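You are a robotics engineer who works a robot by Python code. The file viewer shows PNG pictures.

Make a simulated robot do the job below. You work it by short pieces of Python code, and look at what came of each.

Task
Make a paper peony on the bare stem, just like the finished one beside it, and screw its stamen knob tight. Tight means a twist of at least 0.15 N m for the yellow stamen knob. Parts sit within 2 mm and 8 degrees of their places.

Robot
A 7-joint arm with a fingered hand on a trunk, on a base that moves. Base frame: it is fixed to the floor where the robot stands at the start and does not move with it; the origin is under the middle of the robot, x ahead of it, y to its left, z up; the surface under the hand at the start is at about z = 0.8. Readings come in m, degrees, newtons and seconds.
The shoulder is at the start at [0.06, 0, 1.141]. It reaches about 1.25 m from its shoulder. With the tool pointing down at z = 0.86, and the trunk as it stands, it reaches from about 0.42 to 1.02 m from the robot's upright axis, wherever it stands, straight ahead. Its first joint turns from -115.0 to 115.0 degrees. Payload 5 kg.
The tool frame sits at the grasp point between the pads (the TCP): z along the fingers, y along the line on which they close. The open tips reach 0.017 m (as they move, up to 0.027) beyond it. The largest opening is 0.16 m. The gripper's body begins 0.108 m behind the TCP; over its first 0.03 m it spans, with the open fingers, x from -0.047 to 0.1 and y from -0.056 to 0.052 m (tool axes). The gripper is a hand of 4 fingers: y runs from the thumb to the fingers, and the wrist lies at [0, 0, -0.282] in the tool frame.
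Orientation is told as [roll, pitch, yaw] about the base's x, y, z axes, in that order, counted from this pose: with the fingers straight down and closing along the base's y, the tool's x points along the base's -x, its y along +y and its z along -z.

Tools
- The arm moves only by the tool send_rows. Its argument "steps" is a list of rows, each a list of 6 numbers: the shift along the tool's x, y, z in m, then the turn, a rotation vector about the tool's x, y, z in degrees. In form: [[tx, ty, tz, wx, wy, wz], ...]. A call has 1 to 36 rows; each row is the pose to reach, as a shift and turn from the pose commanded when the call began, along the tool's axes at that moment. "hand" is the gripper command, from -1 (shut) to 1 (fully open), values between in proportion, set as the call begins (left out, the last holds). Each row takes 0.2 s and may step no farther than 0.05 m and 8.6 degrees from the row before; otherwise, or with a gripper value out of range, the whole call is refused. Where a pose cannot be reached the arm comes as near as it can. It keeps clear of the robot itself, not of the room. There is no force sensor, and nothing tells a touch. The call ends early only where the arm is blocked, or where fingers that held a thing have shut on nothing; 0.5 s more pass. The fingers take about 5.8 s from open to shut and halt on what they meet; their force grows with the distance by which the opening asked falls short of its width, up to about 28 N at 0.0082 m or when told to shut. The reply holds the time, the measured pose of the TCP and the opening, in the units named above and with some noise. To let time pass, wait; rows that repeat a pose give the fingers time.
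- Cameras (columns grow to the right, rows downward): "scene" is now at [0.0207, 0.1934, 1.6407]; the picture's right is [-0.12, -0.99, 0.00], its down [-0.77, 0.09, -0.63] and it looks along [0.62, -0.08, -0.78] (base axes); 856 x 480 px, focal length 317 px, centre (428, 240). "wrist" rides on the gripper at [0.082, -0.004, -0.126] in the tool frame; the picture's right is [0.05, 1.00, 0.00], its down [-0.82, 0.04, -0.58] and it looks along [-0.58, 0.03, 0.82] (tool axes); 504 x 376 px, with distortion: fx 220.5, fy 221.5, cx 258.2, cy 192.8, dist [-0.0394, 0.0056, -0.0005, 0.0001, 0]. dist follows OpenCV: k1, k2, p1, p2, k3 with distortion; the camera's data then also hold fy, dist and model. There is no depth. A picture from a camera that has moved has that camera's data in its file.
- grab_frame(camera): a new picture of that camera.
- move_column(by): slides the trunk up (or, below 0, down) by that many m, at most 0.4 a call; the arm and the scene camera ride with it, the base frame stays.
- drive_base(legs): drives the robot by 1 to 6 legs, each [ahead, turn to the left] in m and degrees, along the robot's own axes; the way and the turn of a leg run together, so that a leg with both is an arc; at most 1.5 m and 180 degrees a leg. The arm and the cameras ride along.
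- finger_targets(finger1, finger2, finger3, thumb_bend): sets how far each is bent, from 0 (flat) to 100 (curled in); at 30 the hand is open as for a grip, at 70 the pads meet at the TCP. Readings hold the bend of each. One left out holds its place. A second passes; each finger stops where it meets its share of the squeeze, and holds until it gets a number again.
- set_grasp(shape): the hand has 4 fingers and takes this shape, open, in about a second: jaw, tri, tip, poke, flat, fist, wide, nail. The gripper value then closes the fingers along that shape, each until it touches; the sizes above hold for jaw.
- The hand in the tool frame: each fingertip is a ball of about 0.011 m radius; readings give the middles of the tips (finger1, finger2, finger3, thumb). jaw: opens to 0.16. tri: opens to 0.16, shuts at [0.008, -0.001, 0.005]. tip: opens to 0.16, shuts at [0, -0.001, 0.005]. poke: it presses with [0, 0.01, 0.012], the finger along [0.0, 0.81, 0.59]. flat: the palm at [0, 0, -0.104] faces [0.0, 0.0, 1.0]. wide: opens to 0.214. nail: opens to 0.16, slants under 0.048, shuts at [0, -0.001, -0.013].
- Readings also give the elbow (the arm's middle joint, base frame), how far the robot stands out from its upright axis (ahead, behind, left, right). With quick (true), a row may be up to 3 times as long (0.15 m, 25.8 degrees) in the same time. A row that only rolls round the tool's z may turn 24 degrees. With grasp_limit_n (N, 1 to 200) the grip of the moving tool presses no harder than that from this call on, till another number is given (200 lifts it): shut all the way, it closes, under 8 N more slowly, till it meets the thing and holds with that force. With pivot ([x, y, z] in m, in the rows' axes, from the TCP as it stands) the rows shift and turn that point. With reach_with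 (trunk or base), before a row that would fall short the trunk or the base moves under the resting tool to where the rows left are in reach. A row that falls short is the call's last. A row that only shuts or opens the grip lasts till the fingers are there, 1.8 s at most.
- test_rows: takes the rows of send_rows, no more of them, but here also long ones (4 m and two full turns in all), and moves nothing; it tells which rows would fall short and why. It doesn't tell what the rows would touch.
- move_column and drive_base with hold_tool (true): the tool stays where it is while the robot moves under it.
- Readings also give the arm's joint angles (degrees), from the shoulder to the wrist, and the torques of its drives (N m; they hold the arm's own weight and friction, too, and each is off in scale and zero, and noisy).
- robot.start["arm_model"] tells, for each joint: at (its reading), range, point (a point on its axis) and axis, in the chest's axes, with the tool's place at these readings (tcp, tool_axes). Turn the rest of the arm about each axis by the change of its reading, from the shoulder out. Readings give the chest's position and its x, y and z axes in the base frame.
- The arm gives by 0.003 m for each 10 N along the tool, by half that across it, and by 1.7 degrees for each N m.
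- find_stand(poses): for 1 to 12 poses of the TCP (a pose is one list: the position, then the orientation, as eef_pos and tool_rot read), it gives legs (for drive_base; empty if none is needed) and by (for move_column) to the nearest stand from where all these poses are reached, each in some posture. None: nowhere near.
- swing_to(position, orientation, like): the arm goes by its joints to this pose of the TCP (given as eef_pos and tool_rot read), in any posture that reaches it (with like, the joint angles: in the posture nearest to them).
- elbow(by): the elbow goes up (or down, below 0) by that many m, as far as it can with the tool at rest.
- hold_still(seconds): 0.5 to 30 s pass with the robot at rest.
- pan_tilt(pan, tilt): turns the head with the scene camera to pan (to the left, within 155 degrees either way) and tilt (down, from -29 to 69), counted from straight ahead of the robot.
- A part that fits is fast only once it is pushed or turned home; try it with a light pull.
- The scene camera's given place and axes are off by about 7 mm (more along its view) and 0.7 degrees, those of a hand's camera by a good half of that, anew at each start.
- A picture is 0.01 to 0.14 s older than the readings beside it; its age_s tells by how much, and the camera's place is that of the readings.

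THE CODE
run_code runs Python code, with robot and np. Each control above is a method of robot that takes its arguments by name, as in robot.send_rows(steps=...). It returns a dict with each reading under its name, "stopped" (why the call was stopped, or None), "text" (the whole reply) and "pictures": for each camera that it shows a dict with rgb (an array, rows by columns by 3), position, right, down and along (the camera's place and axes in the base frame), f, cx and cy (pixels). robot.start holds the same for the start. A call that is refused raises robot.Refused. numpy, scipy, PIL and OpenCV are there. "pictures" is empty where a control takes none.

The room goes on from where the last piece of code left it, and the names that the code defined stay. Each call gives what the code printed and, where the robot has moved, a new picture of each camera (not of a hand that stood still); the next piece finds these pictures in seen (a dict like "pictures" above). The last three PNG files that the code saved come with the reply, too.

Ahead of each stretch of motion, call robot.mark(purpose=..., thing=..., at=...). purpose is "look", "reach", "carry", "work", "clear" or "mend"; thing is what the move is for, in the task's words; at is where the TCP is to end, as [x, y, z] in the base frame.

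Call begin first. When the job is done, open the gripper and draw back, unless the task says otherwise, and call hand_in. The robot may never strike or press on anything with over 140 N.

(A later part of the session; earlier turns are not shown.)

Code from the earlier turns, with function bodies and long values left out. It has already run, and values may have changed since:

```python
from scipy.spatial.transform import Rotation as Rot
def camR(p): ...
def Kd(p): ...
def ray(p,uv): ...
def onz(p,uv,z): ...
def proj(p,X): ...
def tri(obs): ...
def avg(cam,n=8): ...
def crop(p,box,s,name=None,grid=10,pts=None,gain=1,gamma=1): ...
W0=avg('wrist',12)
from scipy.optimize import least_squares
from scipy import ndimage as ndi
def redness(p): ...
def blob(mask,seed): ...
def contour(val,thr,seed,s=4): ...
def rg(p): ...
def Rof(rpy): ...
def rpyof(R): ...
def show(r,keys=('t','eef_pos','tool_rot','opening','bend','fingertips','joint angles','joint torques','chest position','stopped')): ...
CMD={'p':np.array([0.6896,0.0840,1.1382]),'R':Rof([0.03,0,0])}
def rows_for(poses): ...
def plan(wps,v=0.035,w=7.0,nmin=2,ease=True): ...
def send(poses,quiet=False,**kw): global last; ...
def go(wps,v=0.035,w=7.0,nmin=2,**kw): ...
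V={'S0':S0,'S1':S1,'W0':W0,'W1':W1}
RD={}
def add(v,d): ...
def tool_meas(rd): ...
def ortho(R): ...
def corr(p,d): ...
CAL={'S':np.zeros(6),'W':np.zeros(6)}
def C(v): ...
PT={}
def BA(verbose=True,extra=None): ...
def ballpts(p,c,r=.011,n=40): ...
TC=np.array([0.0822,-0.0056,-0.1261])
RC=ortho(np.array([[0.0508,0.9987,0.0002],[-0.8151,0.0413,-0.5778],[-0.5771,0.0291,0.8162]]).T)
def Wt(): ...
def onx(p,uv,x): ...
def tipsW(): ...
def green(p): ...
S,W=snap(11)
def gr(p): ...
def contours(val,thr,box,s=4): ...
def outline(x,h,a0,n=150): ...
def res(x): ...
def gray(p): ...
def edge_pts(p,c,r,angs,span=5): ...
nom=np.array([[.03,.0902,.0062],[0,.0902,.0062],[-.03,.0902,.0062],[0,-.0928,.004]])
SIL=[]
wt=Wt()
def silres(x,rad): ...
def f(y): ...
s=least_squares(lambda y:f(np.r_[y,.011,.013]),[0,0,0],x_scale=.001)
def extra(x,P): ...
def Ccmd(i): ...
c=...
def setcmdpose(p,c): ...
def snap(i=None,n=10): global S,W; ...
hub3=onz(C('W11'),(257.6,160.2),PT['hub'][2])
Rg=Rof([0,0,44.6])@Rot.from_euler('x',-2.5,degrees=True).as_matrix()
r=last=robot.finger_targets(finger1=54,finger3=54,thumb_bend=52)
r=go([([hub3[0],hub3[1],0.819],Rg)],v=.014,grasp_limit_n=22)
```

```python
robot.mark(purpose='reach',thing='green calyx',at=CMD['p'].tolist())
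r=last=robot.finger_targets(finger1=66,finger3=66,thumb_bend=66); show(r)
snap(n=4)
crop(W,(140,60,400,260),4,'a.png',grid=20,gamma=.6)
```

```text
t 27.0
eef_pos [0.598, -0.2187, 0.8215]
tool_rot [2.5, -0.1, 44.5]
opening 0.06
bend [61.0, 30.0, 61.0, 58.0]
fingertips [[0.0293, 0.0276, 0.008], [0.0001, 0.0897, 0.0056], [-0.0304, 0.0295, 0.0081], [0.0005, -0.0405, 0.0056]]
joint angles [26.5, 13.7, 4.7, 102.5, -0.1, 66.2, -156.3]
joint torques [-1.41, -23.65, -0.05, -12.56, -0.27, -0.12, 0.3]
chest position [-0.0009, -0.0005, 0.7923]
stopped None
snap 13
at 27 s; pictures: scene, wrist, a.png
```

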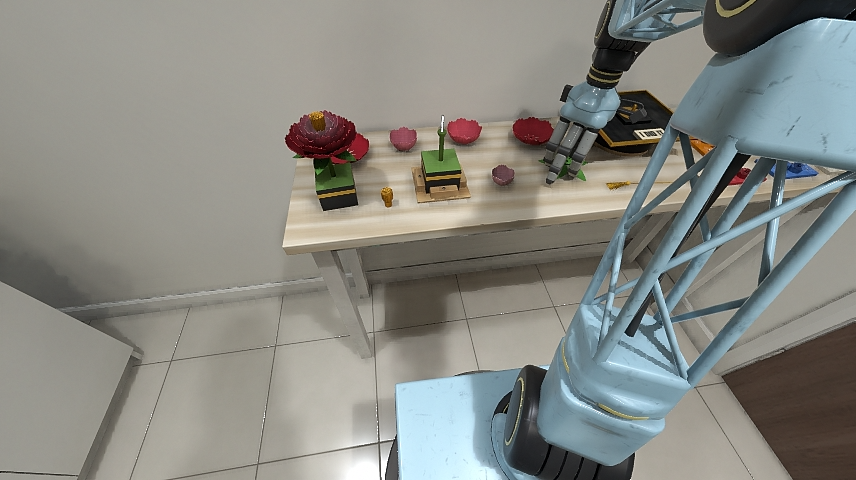

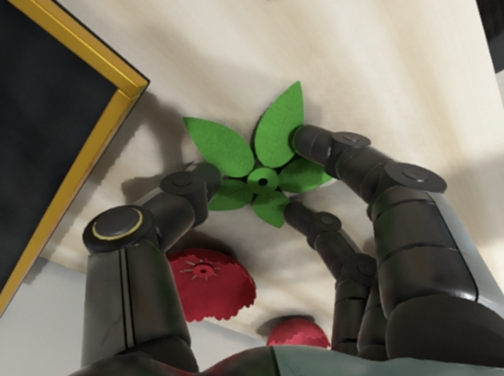

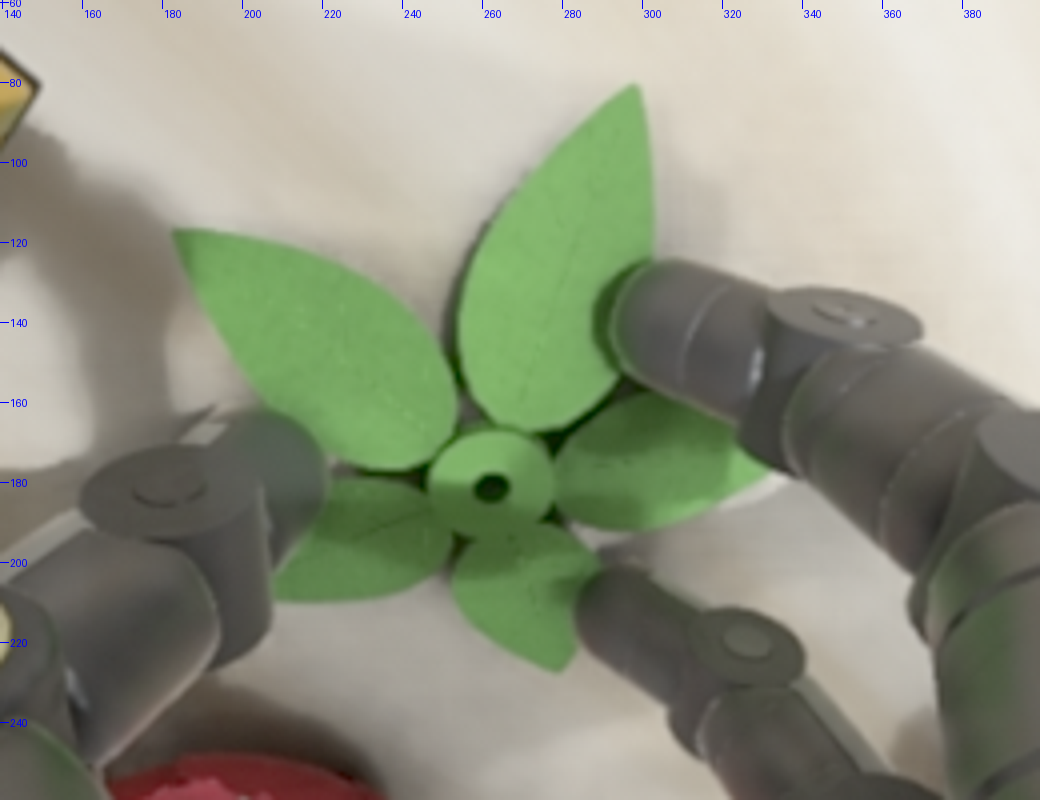

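```python
robot.mark(purpose='mend',thing='green calyx',at=CMD['p'].tolist())
r=last=robot.finger_targets(finger1=55,finger3=55,thumb_bend=53); show(r,('t','eef_pos','bend','fingertips','joint torques'))
Rg=Rof([0.3,0,44.6])
r=go([([hub3[0],hub3[1],0.8188],Rg)],v=.014,grasp_limit_n=4)
snap(n=4)
crop(W,(140,60,400,260),4,'a.png',grid=20,gamma=.6)
r=last=robot.finger_targets(finger1=61,finger3=61,thumb_bend=59); show(r,('t','eef_pos','bend','fingertips','joint torques'))
snap(n=4)
crop(W,(140,60,400,260),4,'b.png',grid=20,gamma=.6)
```

```text
t 28.0
eef_pos [0.5999, -0.2188, 0.821]
bend [55.0, 30.0, 55.0, 48.0]
fingertips [[0.0298, 0.0395, 0.0086], [0.0001, 0.0897, 0.0056], [-0.0304, 0.0381, 0.0081], [-0.0002, -0.059, 0.0061]]
joint torques [-1.78, -25.9, 0.32, -12.18, -0.05, 0.81, 0.48]
cmd [ 0.5981 -0.2179  0.8188] [ 0.3  0.  44.6]
t 28.6
eef_pos [0.5981, -0.2166, 0.8201]
tool_rot [0.3, 0.0, 44.4]
opening 0.0856
bend [56.0, 30.0, 56.0, 48.0]
fingertips [[0.0298, 0.0385, 0.0083], [0.0001, 0.0897, 0.0056], [-0.0297, 0.0377, 0.0084], [0.0, -0.0581, 0.0058]]
joint angles [26.0, 12.7, 4.7, 104.1, -1.0, 63.7, -155.5]
joint torques [-0.5, -24.03, -0.34, -13.1, -0.53, 0.0, 0.28]
chest position [-0.0008, -0.0004, 0.7923]
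stopped None
snap 14
t 29.9
eef_pos [0.5982, -0.2169, 0.8197]
bend [56.0, 30.0, 60.0, 55.0]
fingertips [[0.0298, 0.0385, 0.0083], [0.0001, 0.0897, 0.0056], [-0.0299, 0.0306, 0.0059], [-0.0004, -0.0454, 0.0053]]
joint torques [-0.44, -24.31, -0.07, -13.38, -0.51, 0.21, 0.24]
snap 15
at 30 s; pictures: scene, wrist, a.png, b.png
```

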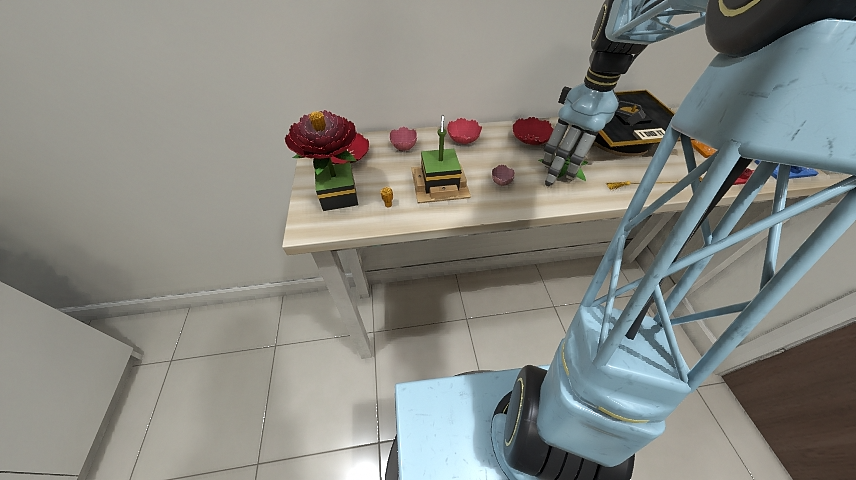

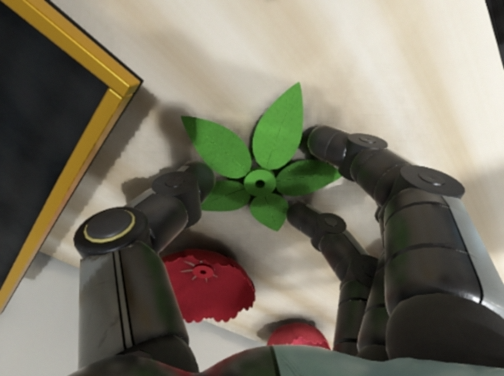

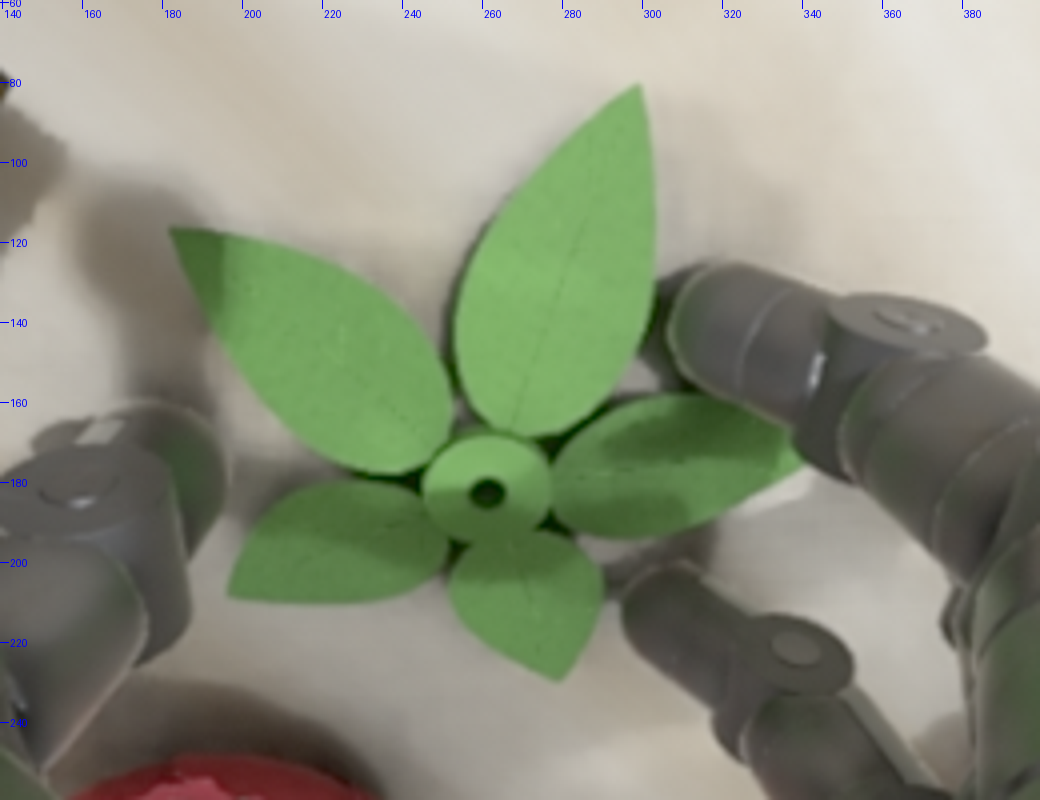

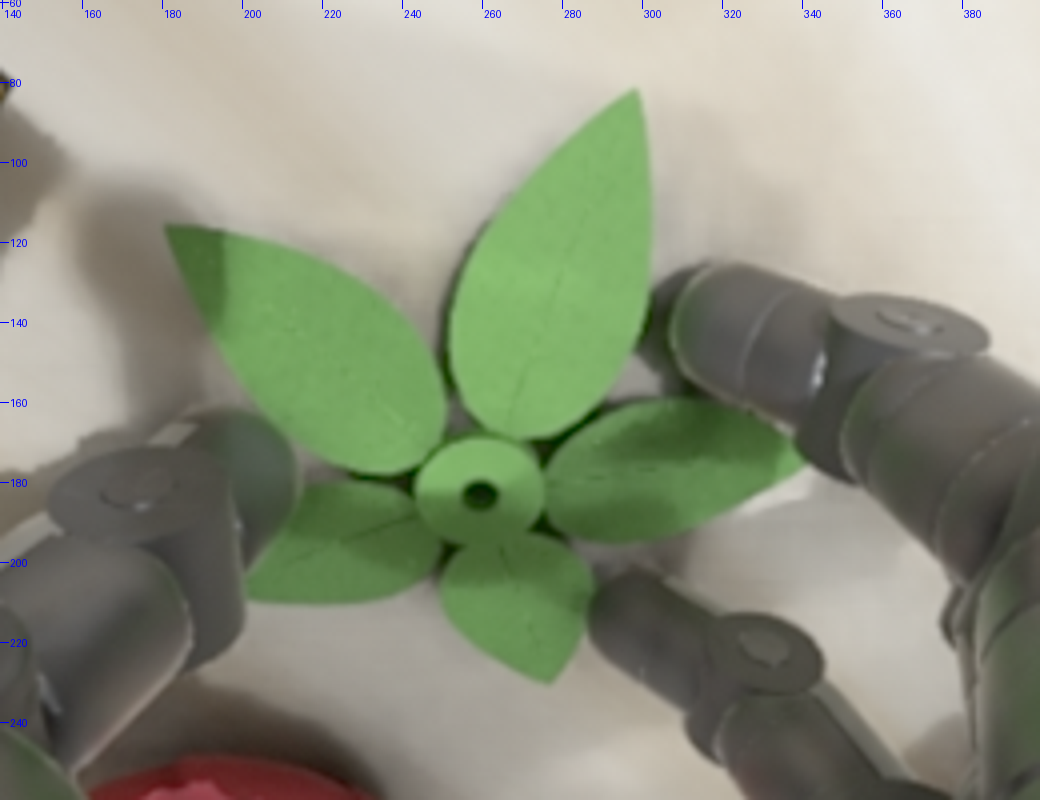

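```python
p0=CMD['p'].copy()
r=send([(p0+[0,0,d],Rg) for d in (.001,.0018,.002,.0021,.0022)])
snap(n=4)
crop(W,(140,60,400,260),4,'a.png',grid=20,gamma=.6)
```

```text
cmd [ 0.5981 -0.2179  0.821 ] [ 0.3  0.  44.6]
t 31.0
eef_pos [0.5974, -0.2172, 0.8195]
tool_rot [0.2, 0.0, 44.5]
opening 0.0691
bend [56.0, 30.0, 60.0, 56.0]
fingertips [[0.0301, 0.0397, 0.0085], [0.0001, 0.0897, 0.0056], [-0.0304, 0.0312, 0.0071], [0.0, -0.0404, 0.0038]]
joint angles [26.1, 12.6, 4.7, 104.1, -1.0, 63.7, -155.5]
joint torques [-1.61, -27.54, 0.69, -14.4, -0.21, 0.19, 0.26]
chest position [-0.0007, -0.0006, 0.7922]
stopped None
snap 16
at 31 s; pictures: scene, wrist, a.png
```

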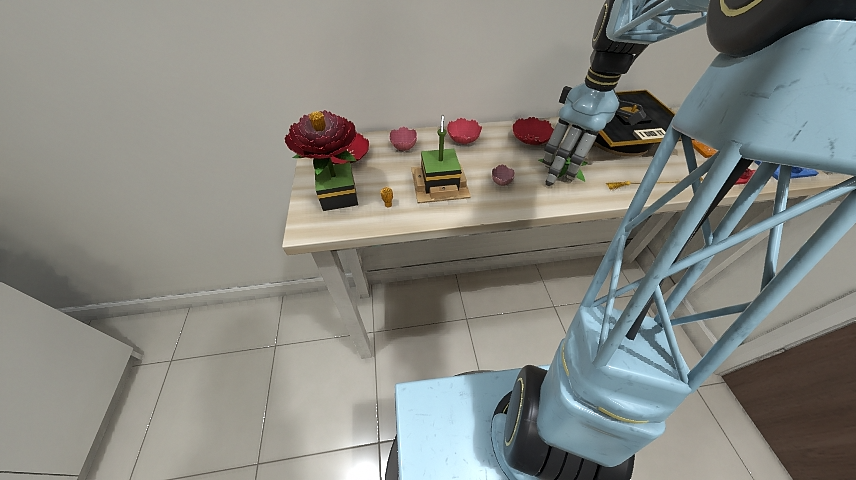

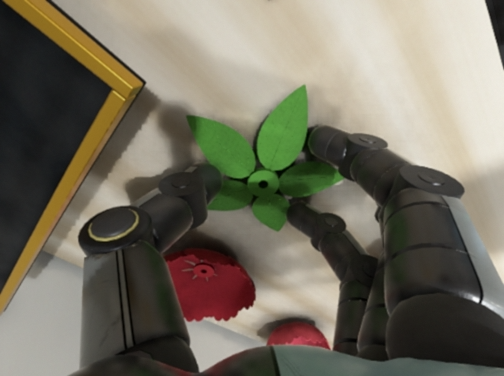

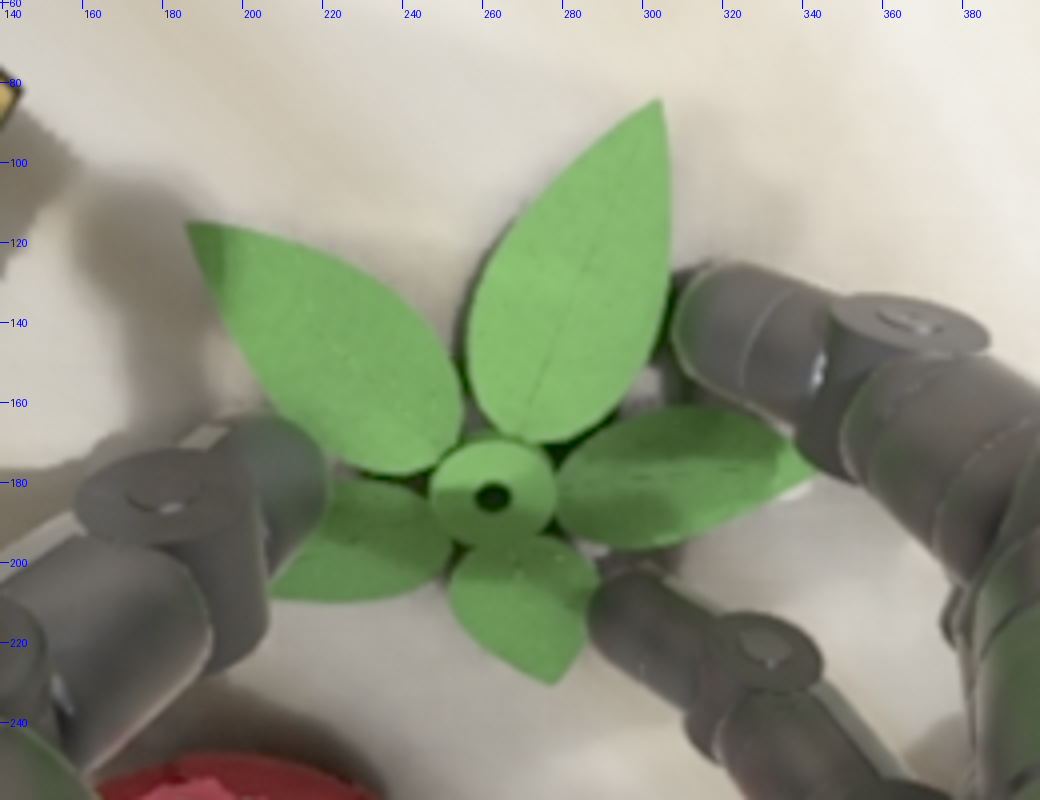

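```python
p0=CMD['p'].copy()
robot.mark(purpose='carry',thing='green calyx',at=[0.572,0.097,0.94])
r=send([(p0+[0,0,d],Rg) for d in (.0006,.001,.0012,.0013,.0014,.0016,.002,.003,.005,.008,.012)])
snap(n=4)
crop(W,(140,60,400,260),4,'a.png',grid=20,gamma=.6)
```

```text
cmd [ 0.5981 -0.2179  0.833 ] [ 0.3  0.  44.6]
t 33.5
eef_pos [0.599, -0.2191, 0.8323]
tool_rot [0.1, 0.0, 44.5]
opening 0.0642
bend [56.0, 30.0, 61.0, 60.0]
fingertips [[0.0301, 0.0397, 0.0085], [0.0001, 0.0897, 0.0056], [-0.03, 0.0279, 0.0053], [0.0002, -0.0334, 0.004]]
joint angles [26.1, 12.1, 4.7, 103.1, -1.0, 65.0, -155.6]
joint torques [-1.83, -27.59, 0.29, -15.73, -0.17, 0.24, 0.32]
chest position [-0.0007, -0.0006, 0.7923]
stopped None
snap 17
at 34 s; pictures: scene, wrist, a.png
```

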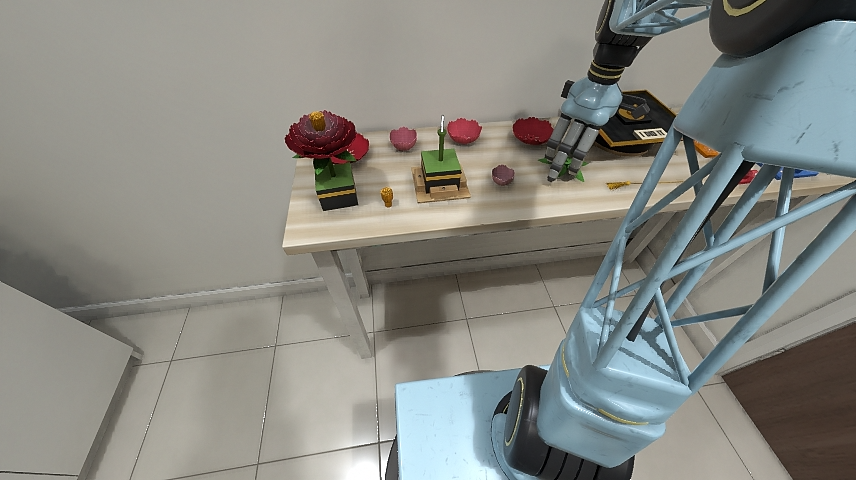

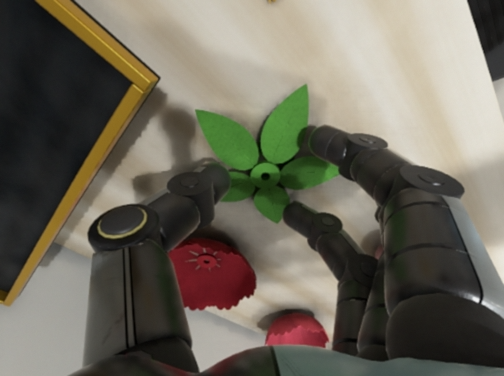

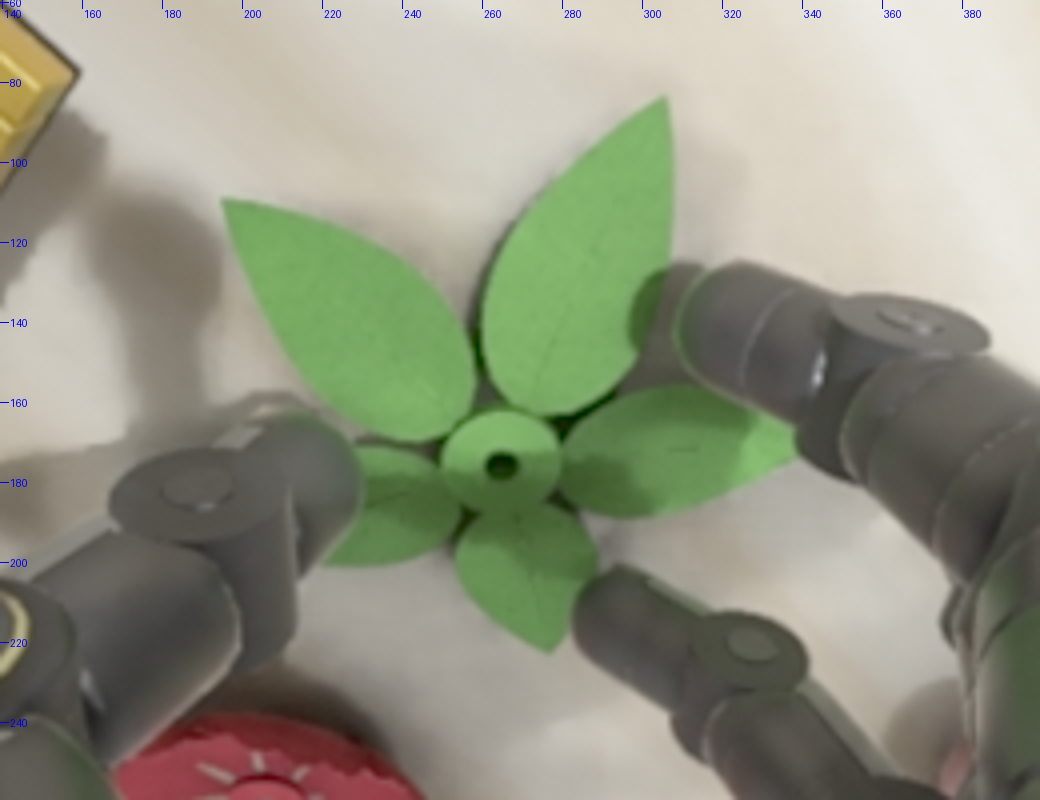

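```python
p=C('W17');hub3=onz(p,(264.7,175.7),.8188);print(hub3)
an=[]
for uv in [(306.2,83),(194.5,108.7),(277.5,222.5)]:
    d=onz(p,uv,.8014)-hub3;an.append(np.degrees(np.arctan2(d[1],d[0]))%72);print(np.hypot(*d[:2]),an[-1])
yaw=np.mean(an);e=np.array([np.cos(np.radians(yaw)),np.sin(np.radians(yaw)),0])
g=hub3+0.040*e
robot.mark(purpose='mend',thing='green calyx',at=[g[0],g[1],0.82])
poses=plan([(CMD['p']+[0.002,0.006,.022],[0,0,47]),([g[0],g[1],0.865],[0,0,yaw])],v=.022)
print(robot.test_rows(steps=rows_for(poses))['text'])
r=send(poses,grasp_limit_n=200)
r=last=robot.set_grasp(shape='nail');show(r,('t','opening','bend','fingertips'))
r=go([([g[0],g[1],0.85],[0,0,yaw])],nmin=20,hand=0.042/0.08-1)
snap()
crop(S,(490,80,640,200),8,'a.png',gamma=.7)
```

```text
[ 0.5964 -0.2159  0.8188]
0.0647820315363168 58.97982270105959
0.06473405544733171 59.26052633905958
0.06495644636702934 59.705084800110185
every row is in reach
fingertips at the last pose, as now bent (base frame): [[0.568, -0.187, 0.856], [0.54, -0.135, 0.858], [0.608, -0.141, 0.858], [0.646, -0.199, 0.86]]
cmd [ 0.6168 -0.1815  0.865 ] [ 0.      0.     59.3151]
t 34.9
eef_pos [0.6161, -0.1813, 0.8633]
tool_rot [0.1, 0.1, 59.3]
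opening 0.0642
bend [56.0, 30.0, 61.0, 59.0]
fingertips [[0.0301, 0.0397, 0.0085], [0.0001, 0.0897, 0.0056], [-0.03, 0.0279, 0.0053], [0.0002, -0.0334, 0.004]]
joint angles [24.7, 11.5, 7.8, 100.0, -1.8, 68.7, -165.6]
joint torques [-1.3, -27.97, 0.43, -16.05, -0.24, 0.09, 0.39]
chest position [-0.0006, -0.0006, 0.7923]
stopped None
t 35.8
opening 0.1602
bend [10.0, 30.0, 3.0, 31.0]
fingertips [[0.0305, 0.1151, -0.0081], [0.0001, 0.0897, 0.0056], [-0.0297, 0.1239, -0.0129], [-0.0003, -0.0904, 0.0047]]
cmd [ 0.6168 -0.1815  0.85  ] [ 0.      0.     59.3151]
t 42.5
eef_pos [0.6164, -0.1807, 0.8471]
tool_rot [0.1, 0.0, 59.2]
opening 0.0414
bend [1.0, 64.0, 2.0, 50.0]
fingertips [[0.0304, 0.1245, -0.0144], [-0.0005, 0.0317, -0.0124], [-0.0298, 0.1225, -0.0127], [-0.0002, -0.0341, -0.0143]]
joint angles [24.7, 12.1, 7.8, 101.2, -1.9, 67.0, -165.4]
joint torques [-1.25, -27.73, 0.62, -16.11, -0.33, 0.15, 0.32]
chest position [-0.0006, -0.0006, 0.7923]
stopped None
snap 18
at 43 s; pictures: scene, wrist, a.png
```

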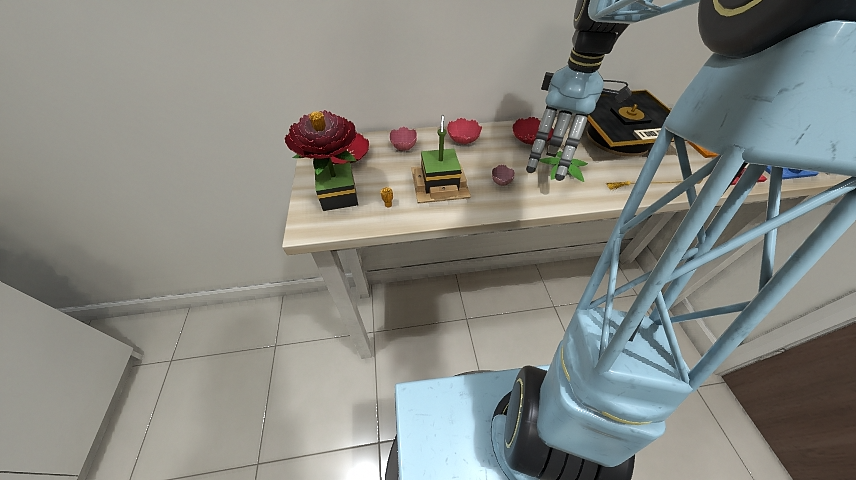

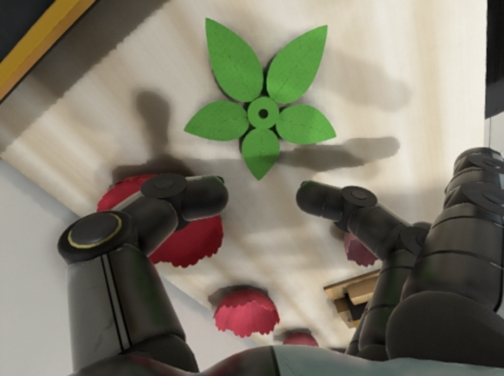

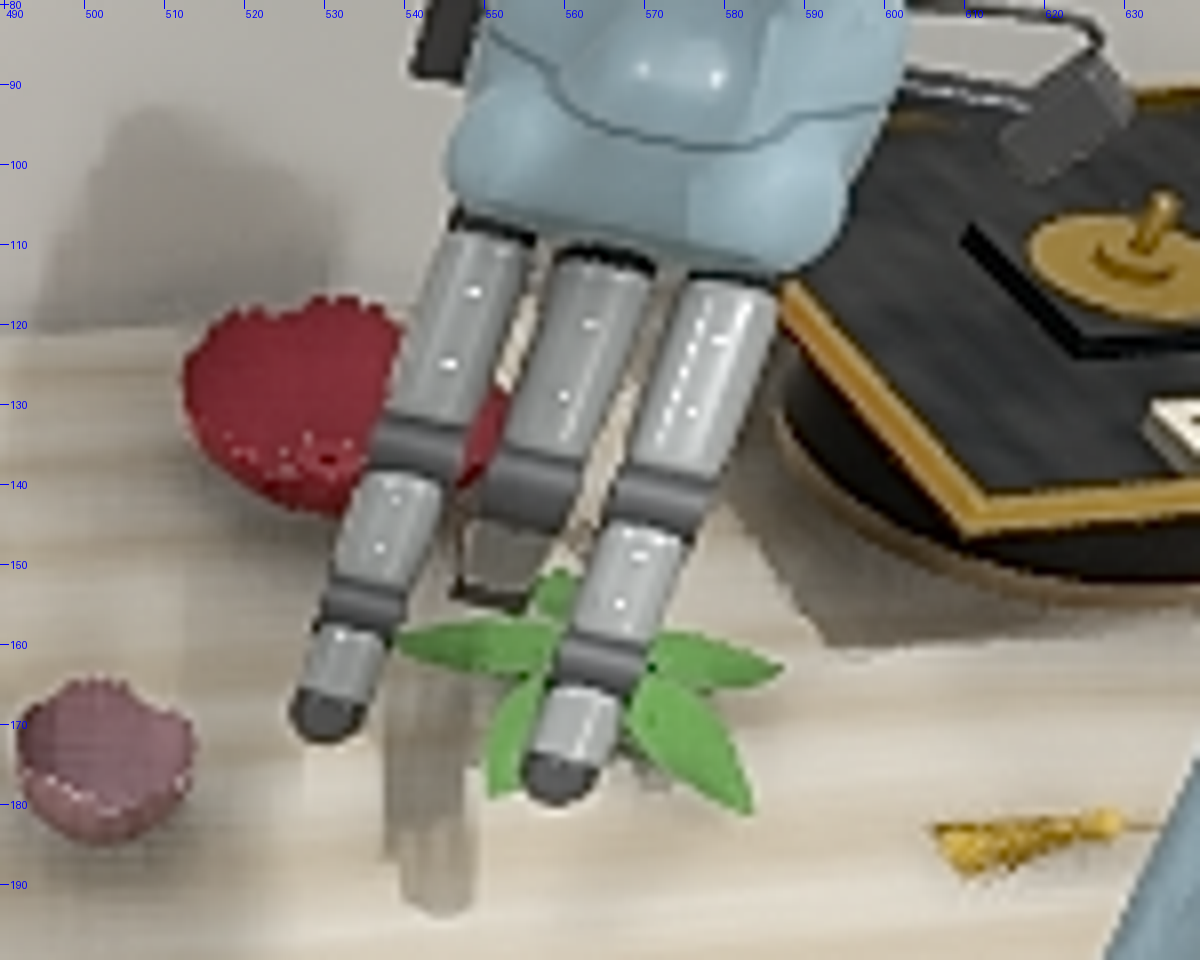

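```python
p=C('W18');print(onz(p,(262.8,113.7),.8188))
def rimfit(obs,x0):
    def res(x): return np.concatenate([np.linalg.norm(onz(p,c,x[2])[:,:2]-x[:2],axis=1)-x[3] for p,c in obs])*1e3
    s=least_squares(res,x0,x_scale=.001,loss='cauchy');return s.x,np.median(abs(s.fun))
def farhalf(p,c,x0,lim=-.1):
    q=onz(p,c,x0[2])[:,:2]-x0[:2];d=np.array(x0[:2])-p['position'][:2];d/=np.linalg.norm(d)
    return c[(q@d)/np.linalg.norm(q,axis=1)>lim]
RIM={}
for k,x0,th,vs in [('c2',[.723,-.172,.83,.052],55,['W0','S0','S2','W7','W12']),('c3',[.739,.008,.835,.043],50,['W0','S0','S2','W2','W3','W18']),('c4',[.723,.169,.835,.034],35,['W0','S0','S2','W2']),('c5',[.561,-.048,.828,.024],25,['S0','S2','W2','W3'])]:
    obs=[]
    for v in vs:
        p=C(v);c=contour(rg(p),th,proj(p,x0[:3]));obs.append((p,farhalf(p,c,x0,-2 if v=='W0' or (k=='c5' and v=='W2') else 0)[::3]))
    RIM[k],er=rimfit(obs,x0);print(k,RIM[k],er)
pts=np.vstack([ballpts(C(W),t,r_) for t,r_ in zip(tipsW(),[.011,.011,.011,.013])])
crop(W,(130,90,390,240),6,'a.png',grid=20,gamma=.5,pts=pts)
```

```text
[ 0.5973 -0.2156  0.8188]
c2 [ 0.7236 -0.1733  0.8296  0.0542] 1.445426578945027
c3 [0.7396 0.0092 0.8382 0.0432] 1.464665928468136
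c4 [0.7248 0.1682 0.8336 0.0337] 0.9310480413583199
c5 [ 0.5621 -0.0474  0.8283  0.0249] 0.5531393922387738
at 43 s; pictures: a.png
```

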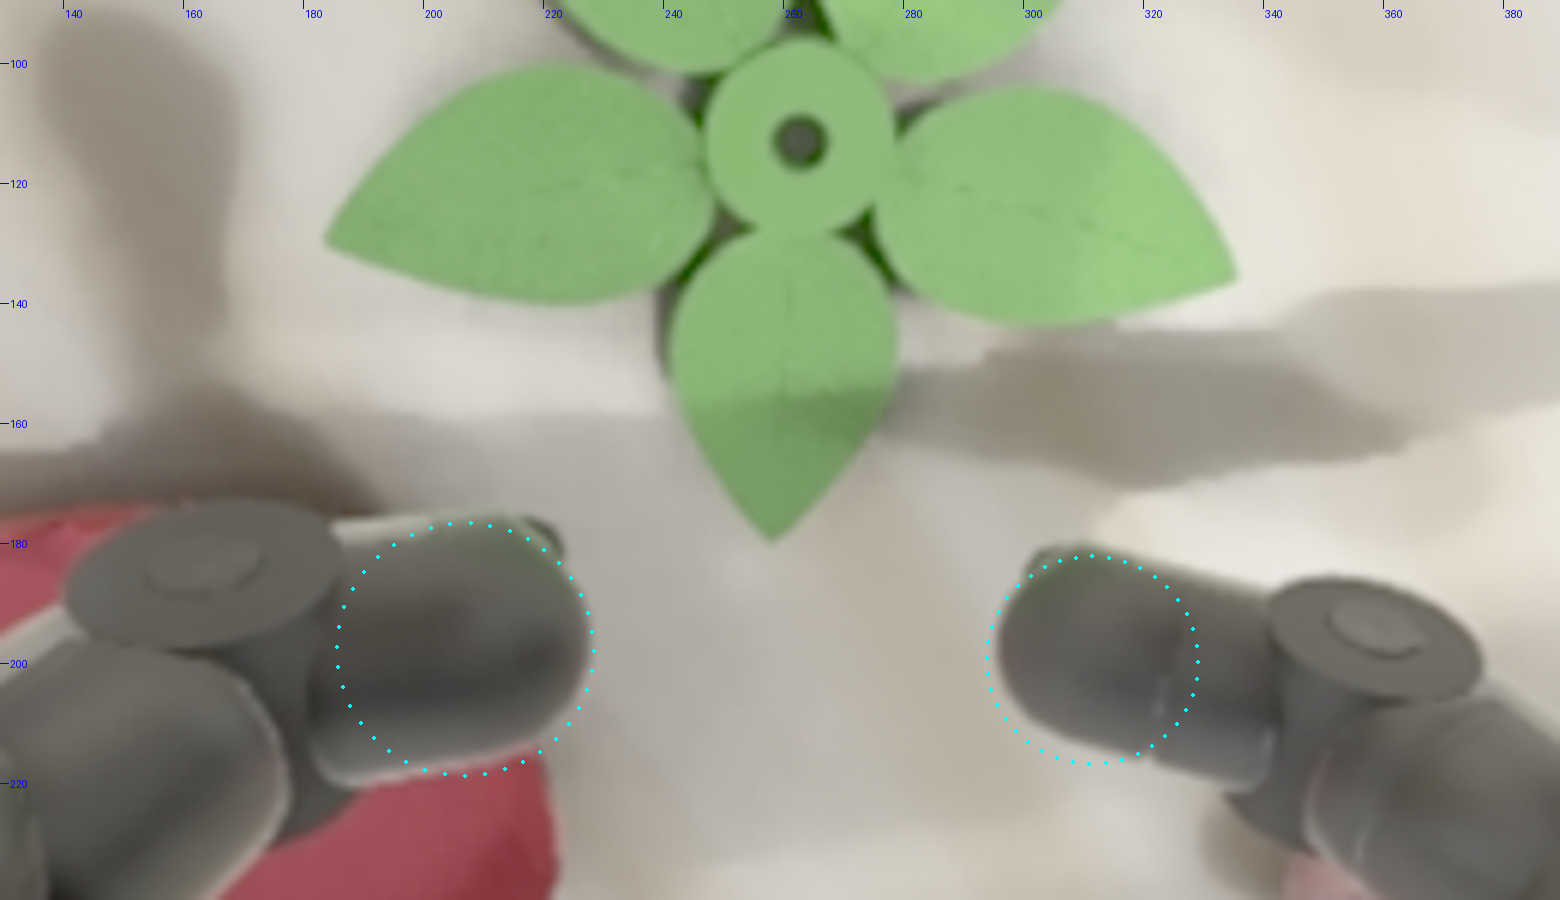

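```python
hub3=np.array([0.5969,-0.2157,0.8188])
g=hub3+0.038*e
robot.mark(purpose='reach',thing='green calyx',at=[g[0],g[1],0.801])
r=go([([g[0],g[1],0.8012],[0,0,yaw])],v=.014,grasp_limit_n=5)
snap(n=4)
crop(W,(130,40,390,240),5,'a.png',grid=20,gamma=.5,pts=[proj(C(W),hub3)])
```

```text
cmd [ 0.6163 -0.183   0.8012] [ 0.      0.     59.3151]
t 43.9
eef_pos [0.6169, -0.1828, 0.7985]
tool_rot [0.1, 0.0, 59.2]
opening 0.0415
bend [1.0, 64.0, 2.0, 50.0]
fingertips [[0.0304, 0.1245, -0.0144], [-0.0005, 0.0317, -0.0124], [-0.0298, 0.1225, -0.0127], [-0.0002, -0.0341, -0.0143]]
joint angles [24.8, 14.0, 7.7, 105.1, -2.2, 61.2, -165.4]
joint torques [-1.97, -29.02, 1.06, -15.56, -0.24, 0.31, 0.4]
chest position [-0.0006, -0.0006, 0.7923]
stopped None
snap 19
at 44 s; pictures: scene, wrist, a.png
```

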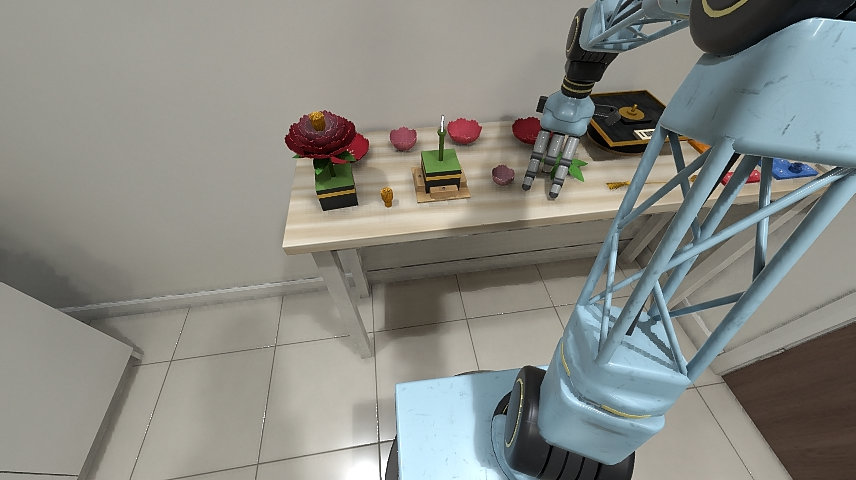

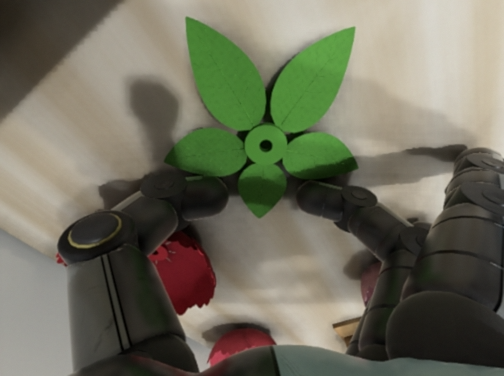

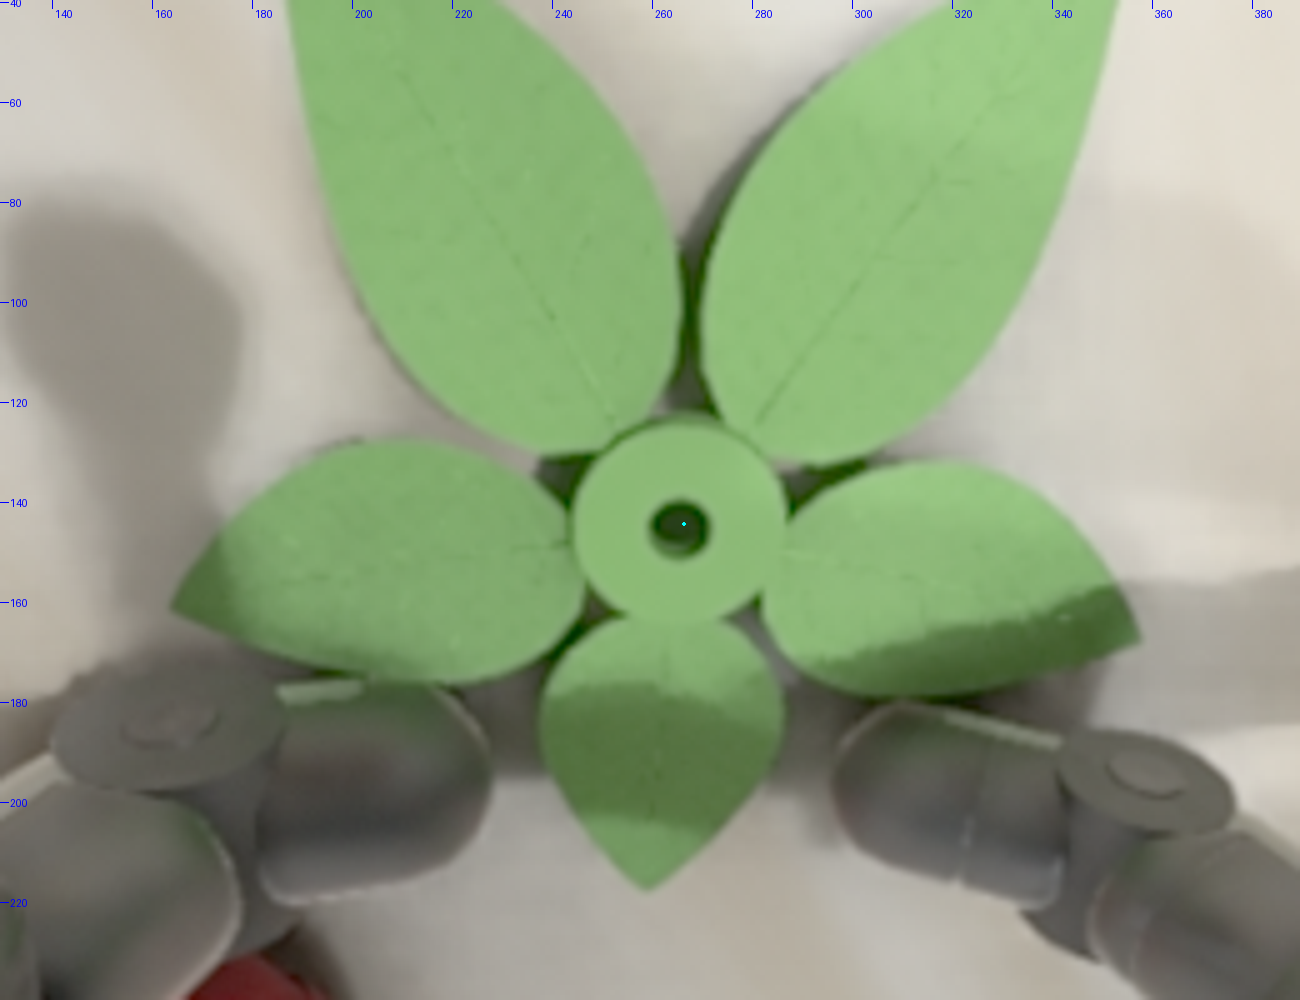

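```python
p0=CMD['p']-[0,0,.0015]
r=send([(p0,CMD['R'])]*3,hand=-1,grasp_limit_n=5)
snap(n=4)
crop(W,(130,40,390,240),5,'a.png',grid=20,gamma=.5,pts=[proj(C(W),hub3)])
```

```text
cmd [ 0.6163 -0.183   0.7997] [ 0.      0.     59.3151]
t 44.9
eef_pos [0.6174, -0.1829, 0.798]
tool_rot [0.0, 0.0, 59.2]
opening 0.025
bend [1.0, 70.0, 3.0, 54.0]
fingertips [[0.0304, 0.1245, -0.0144], [0.0001, 0.0217, -0.0121], [-0.0293, 0.122, -0.0126], [0.0001, -0.0264, -0.0143]]
joint angles [24.8, 14.1, 7.7, 105.1, -2.3, 61.0, -165.3]
joint torques [-1.52, -27.28, 0.95, -13.62, -0.21, 0.4, 0.36]
chest position [-0.0007, -0.0006, 0.7923]
stopped None
snap 20
at 45 s; pictures: scene, wrist, a.png
```

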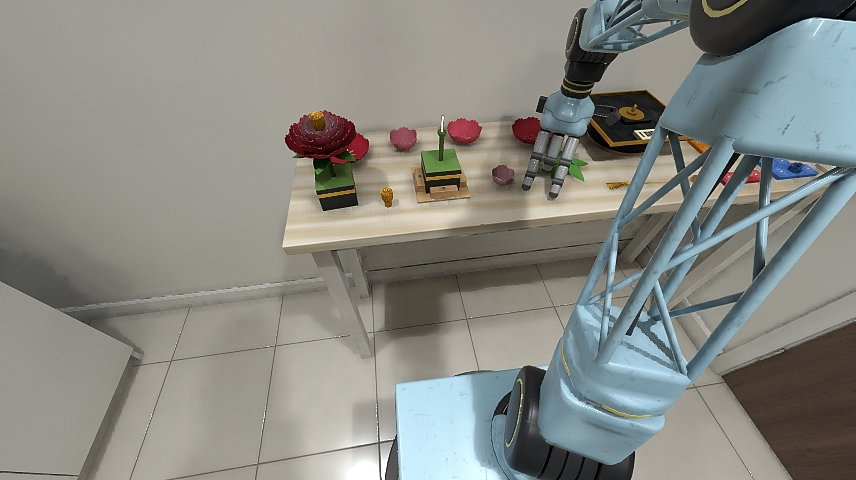

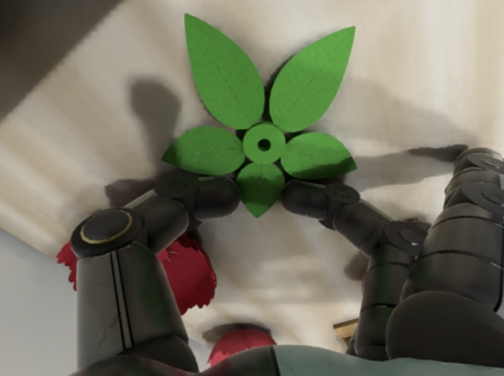

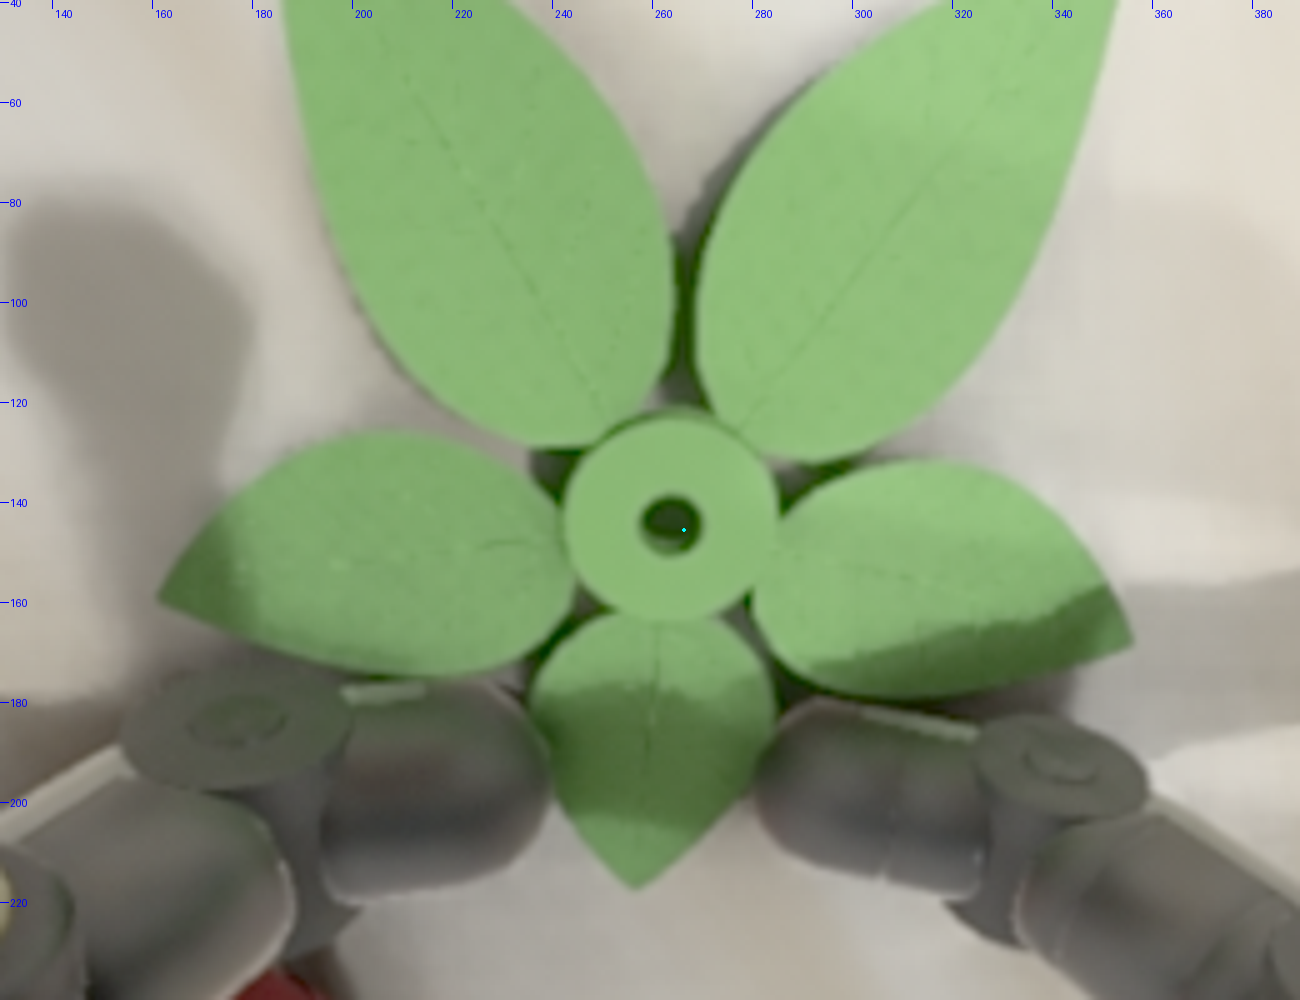

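```python
robot.mark(purpose='carry',thing='green calyx',at=[0.61,0.10,0.93])
r=send([(p0+[0,0,d],CMD['R']) for d in (.0005,.002,.005,.011,.019,.027,.035,.04)])
snap(n=6)
crop(W,(130,0,390,240),5,'a.png',grid=20,gamma=.5,pts=[proj(C(W),hub3)])
crop(S,(490,80,640,200),8,'b.png',gamma=.7)
```

```text
cmd [ 0.6163 -0.183   0.8397] [ 0.      0.     59.3151]
t 47.0
eef_pos [0.6175, -0.1831, 0.8395]
tool_rot [0.1, 0.0, 59.2]
opening 0.0072
bend [21.0, 75.0, 12.0, 58.0]
fingertips [[0.0307, 0.1014, 0.0011], [-0.0001, 0.01, -0.0141], [-0.0302, 0.1121, -0.0041], [0.0002, -0.0162, -0.0147]]
joint angles [25.0, 12.5, 7.9, 101.9, -1.9, 65.9, -165.7]
joint torques [-1.19, -28.81, 0.3, -15.66, -0.18, 0.22, 0.28]
chest position [-0.0006, -0.0006, 0.7923]
stopped None
snap 21
at 47 s; pictures: scene, wrist, a.png, b.png
```

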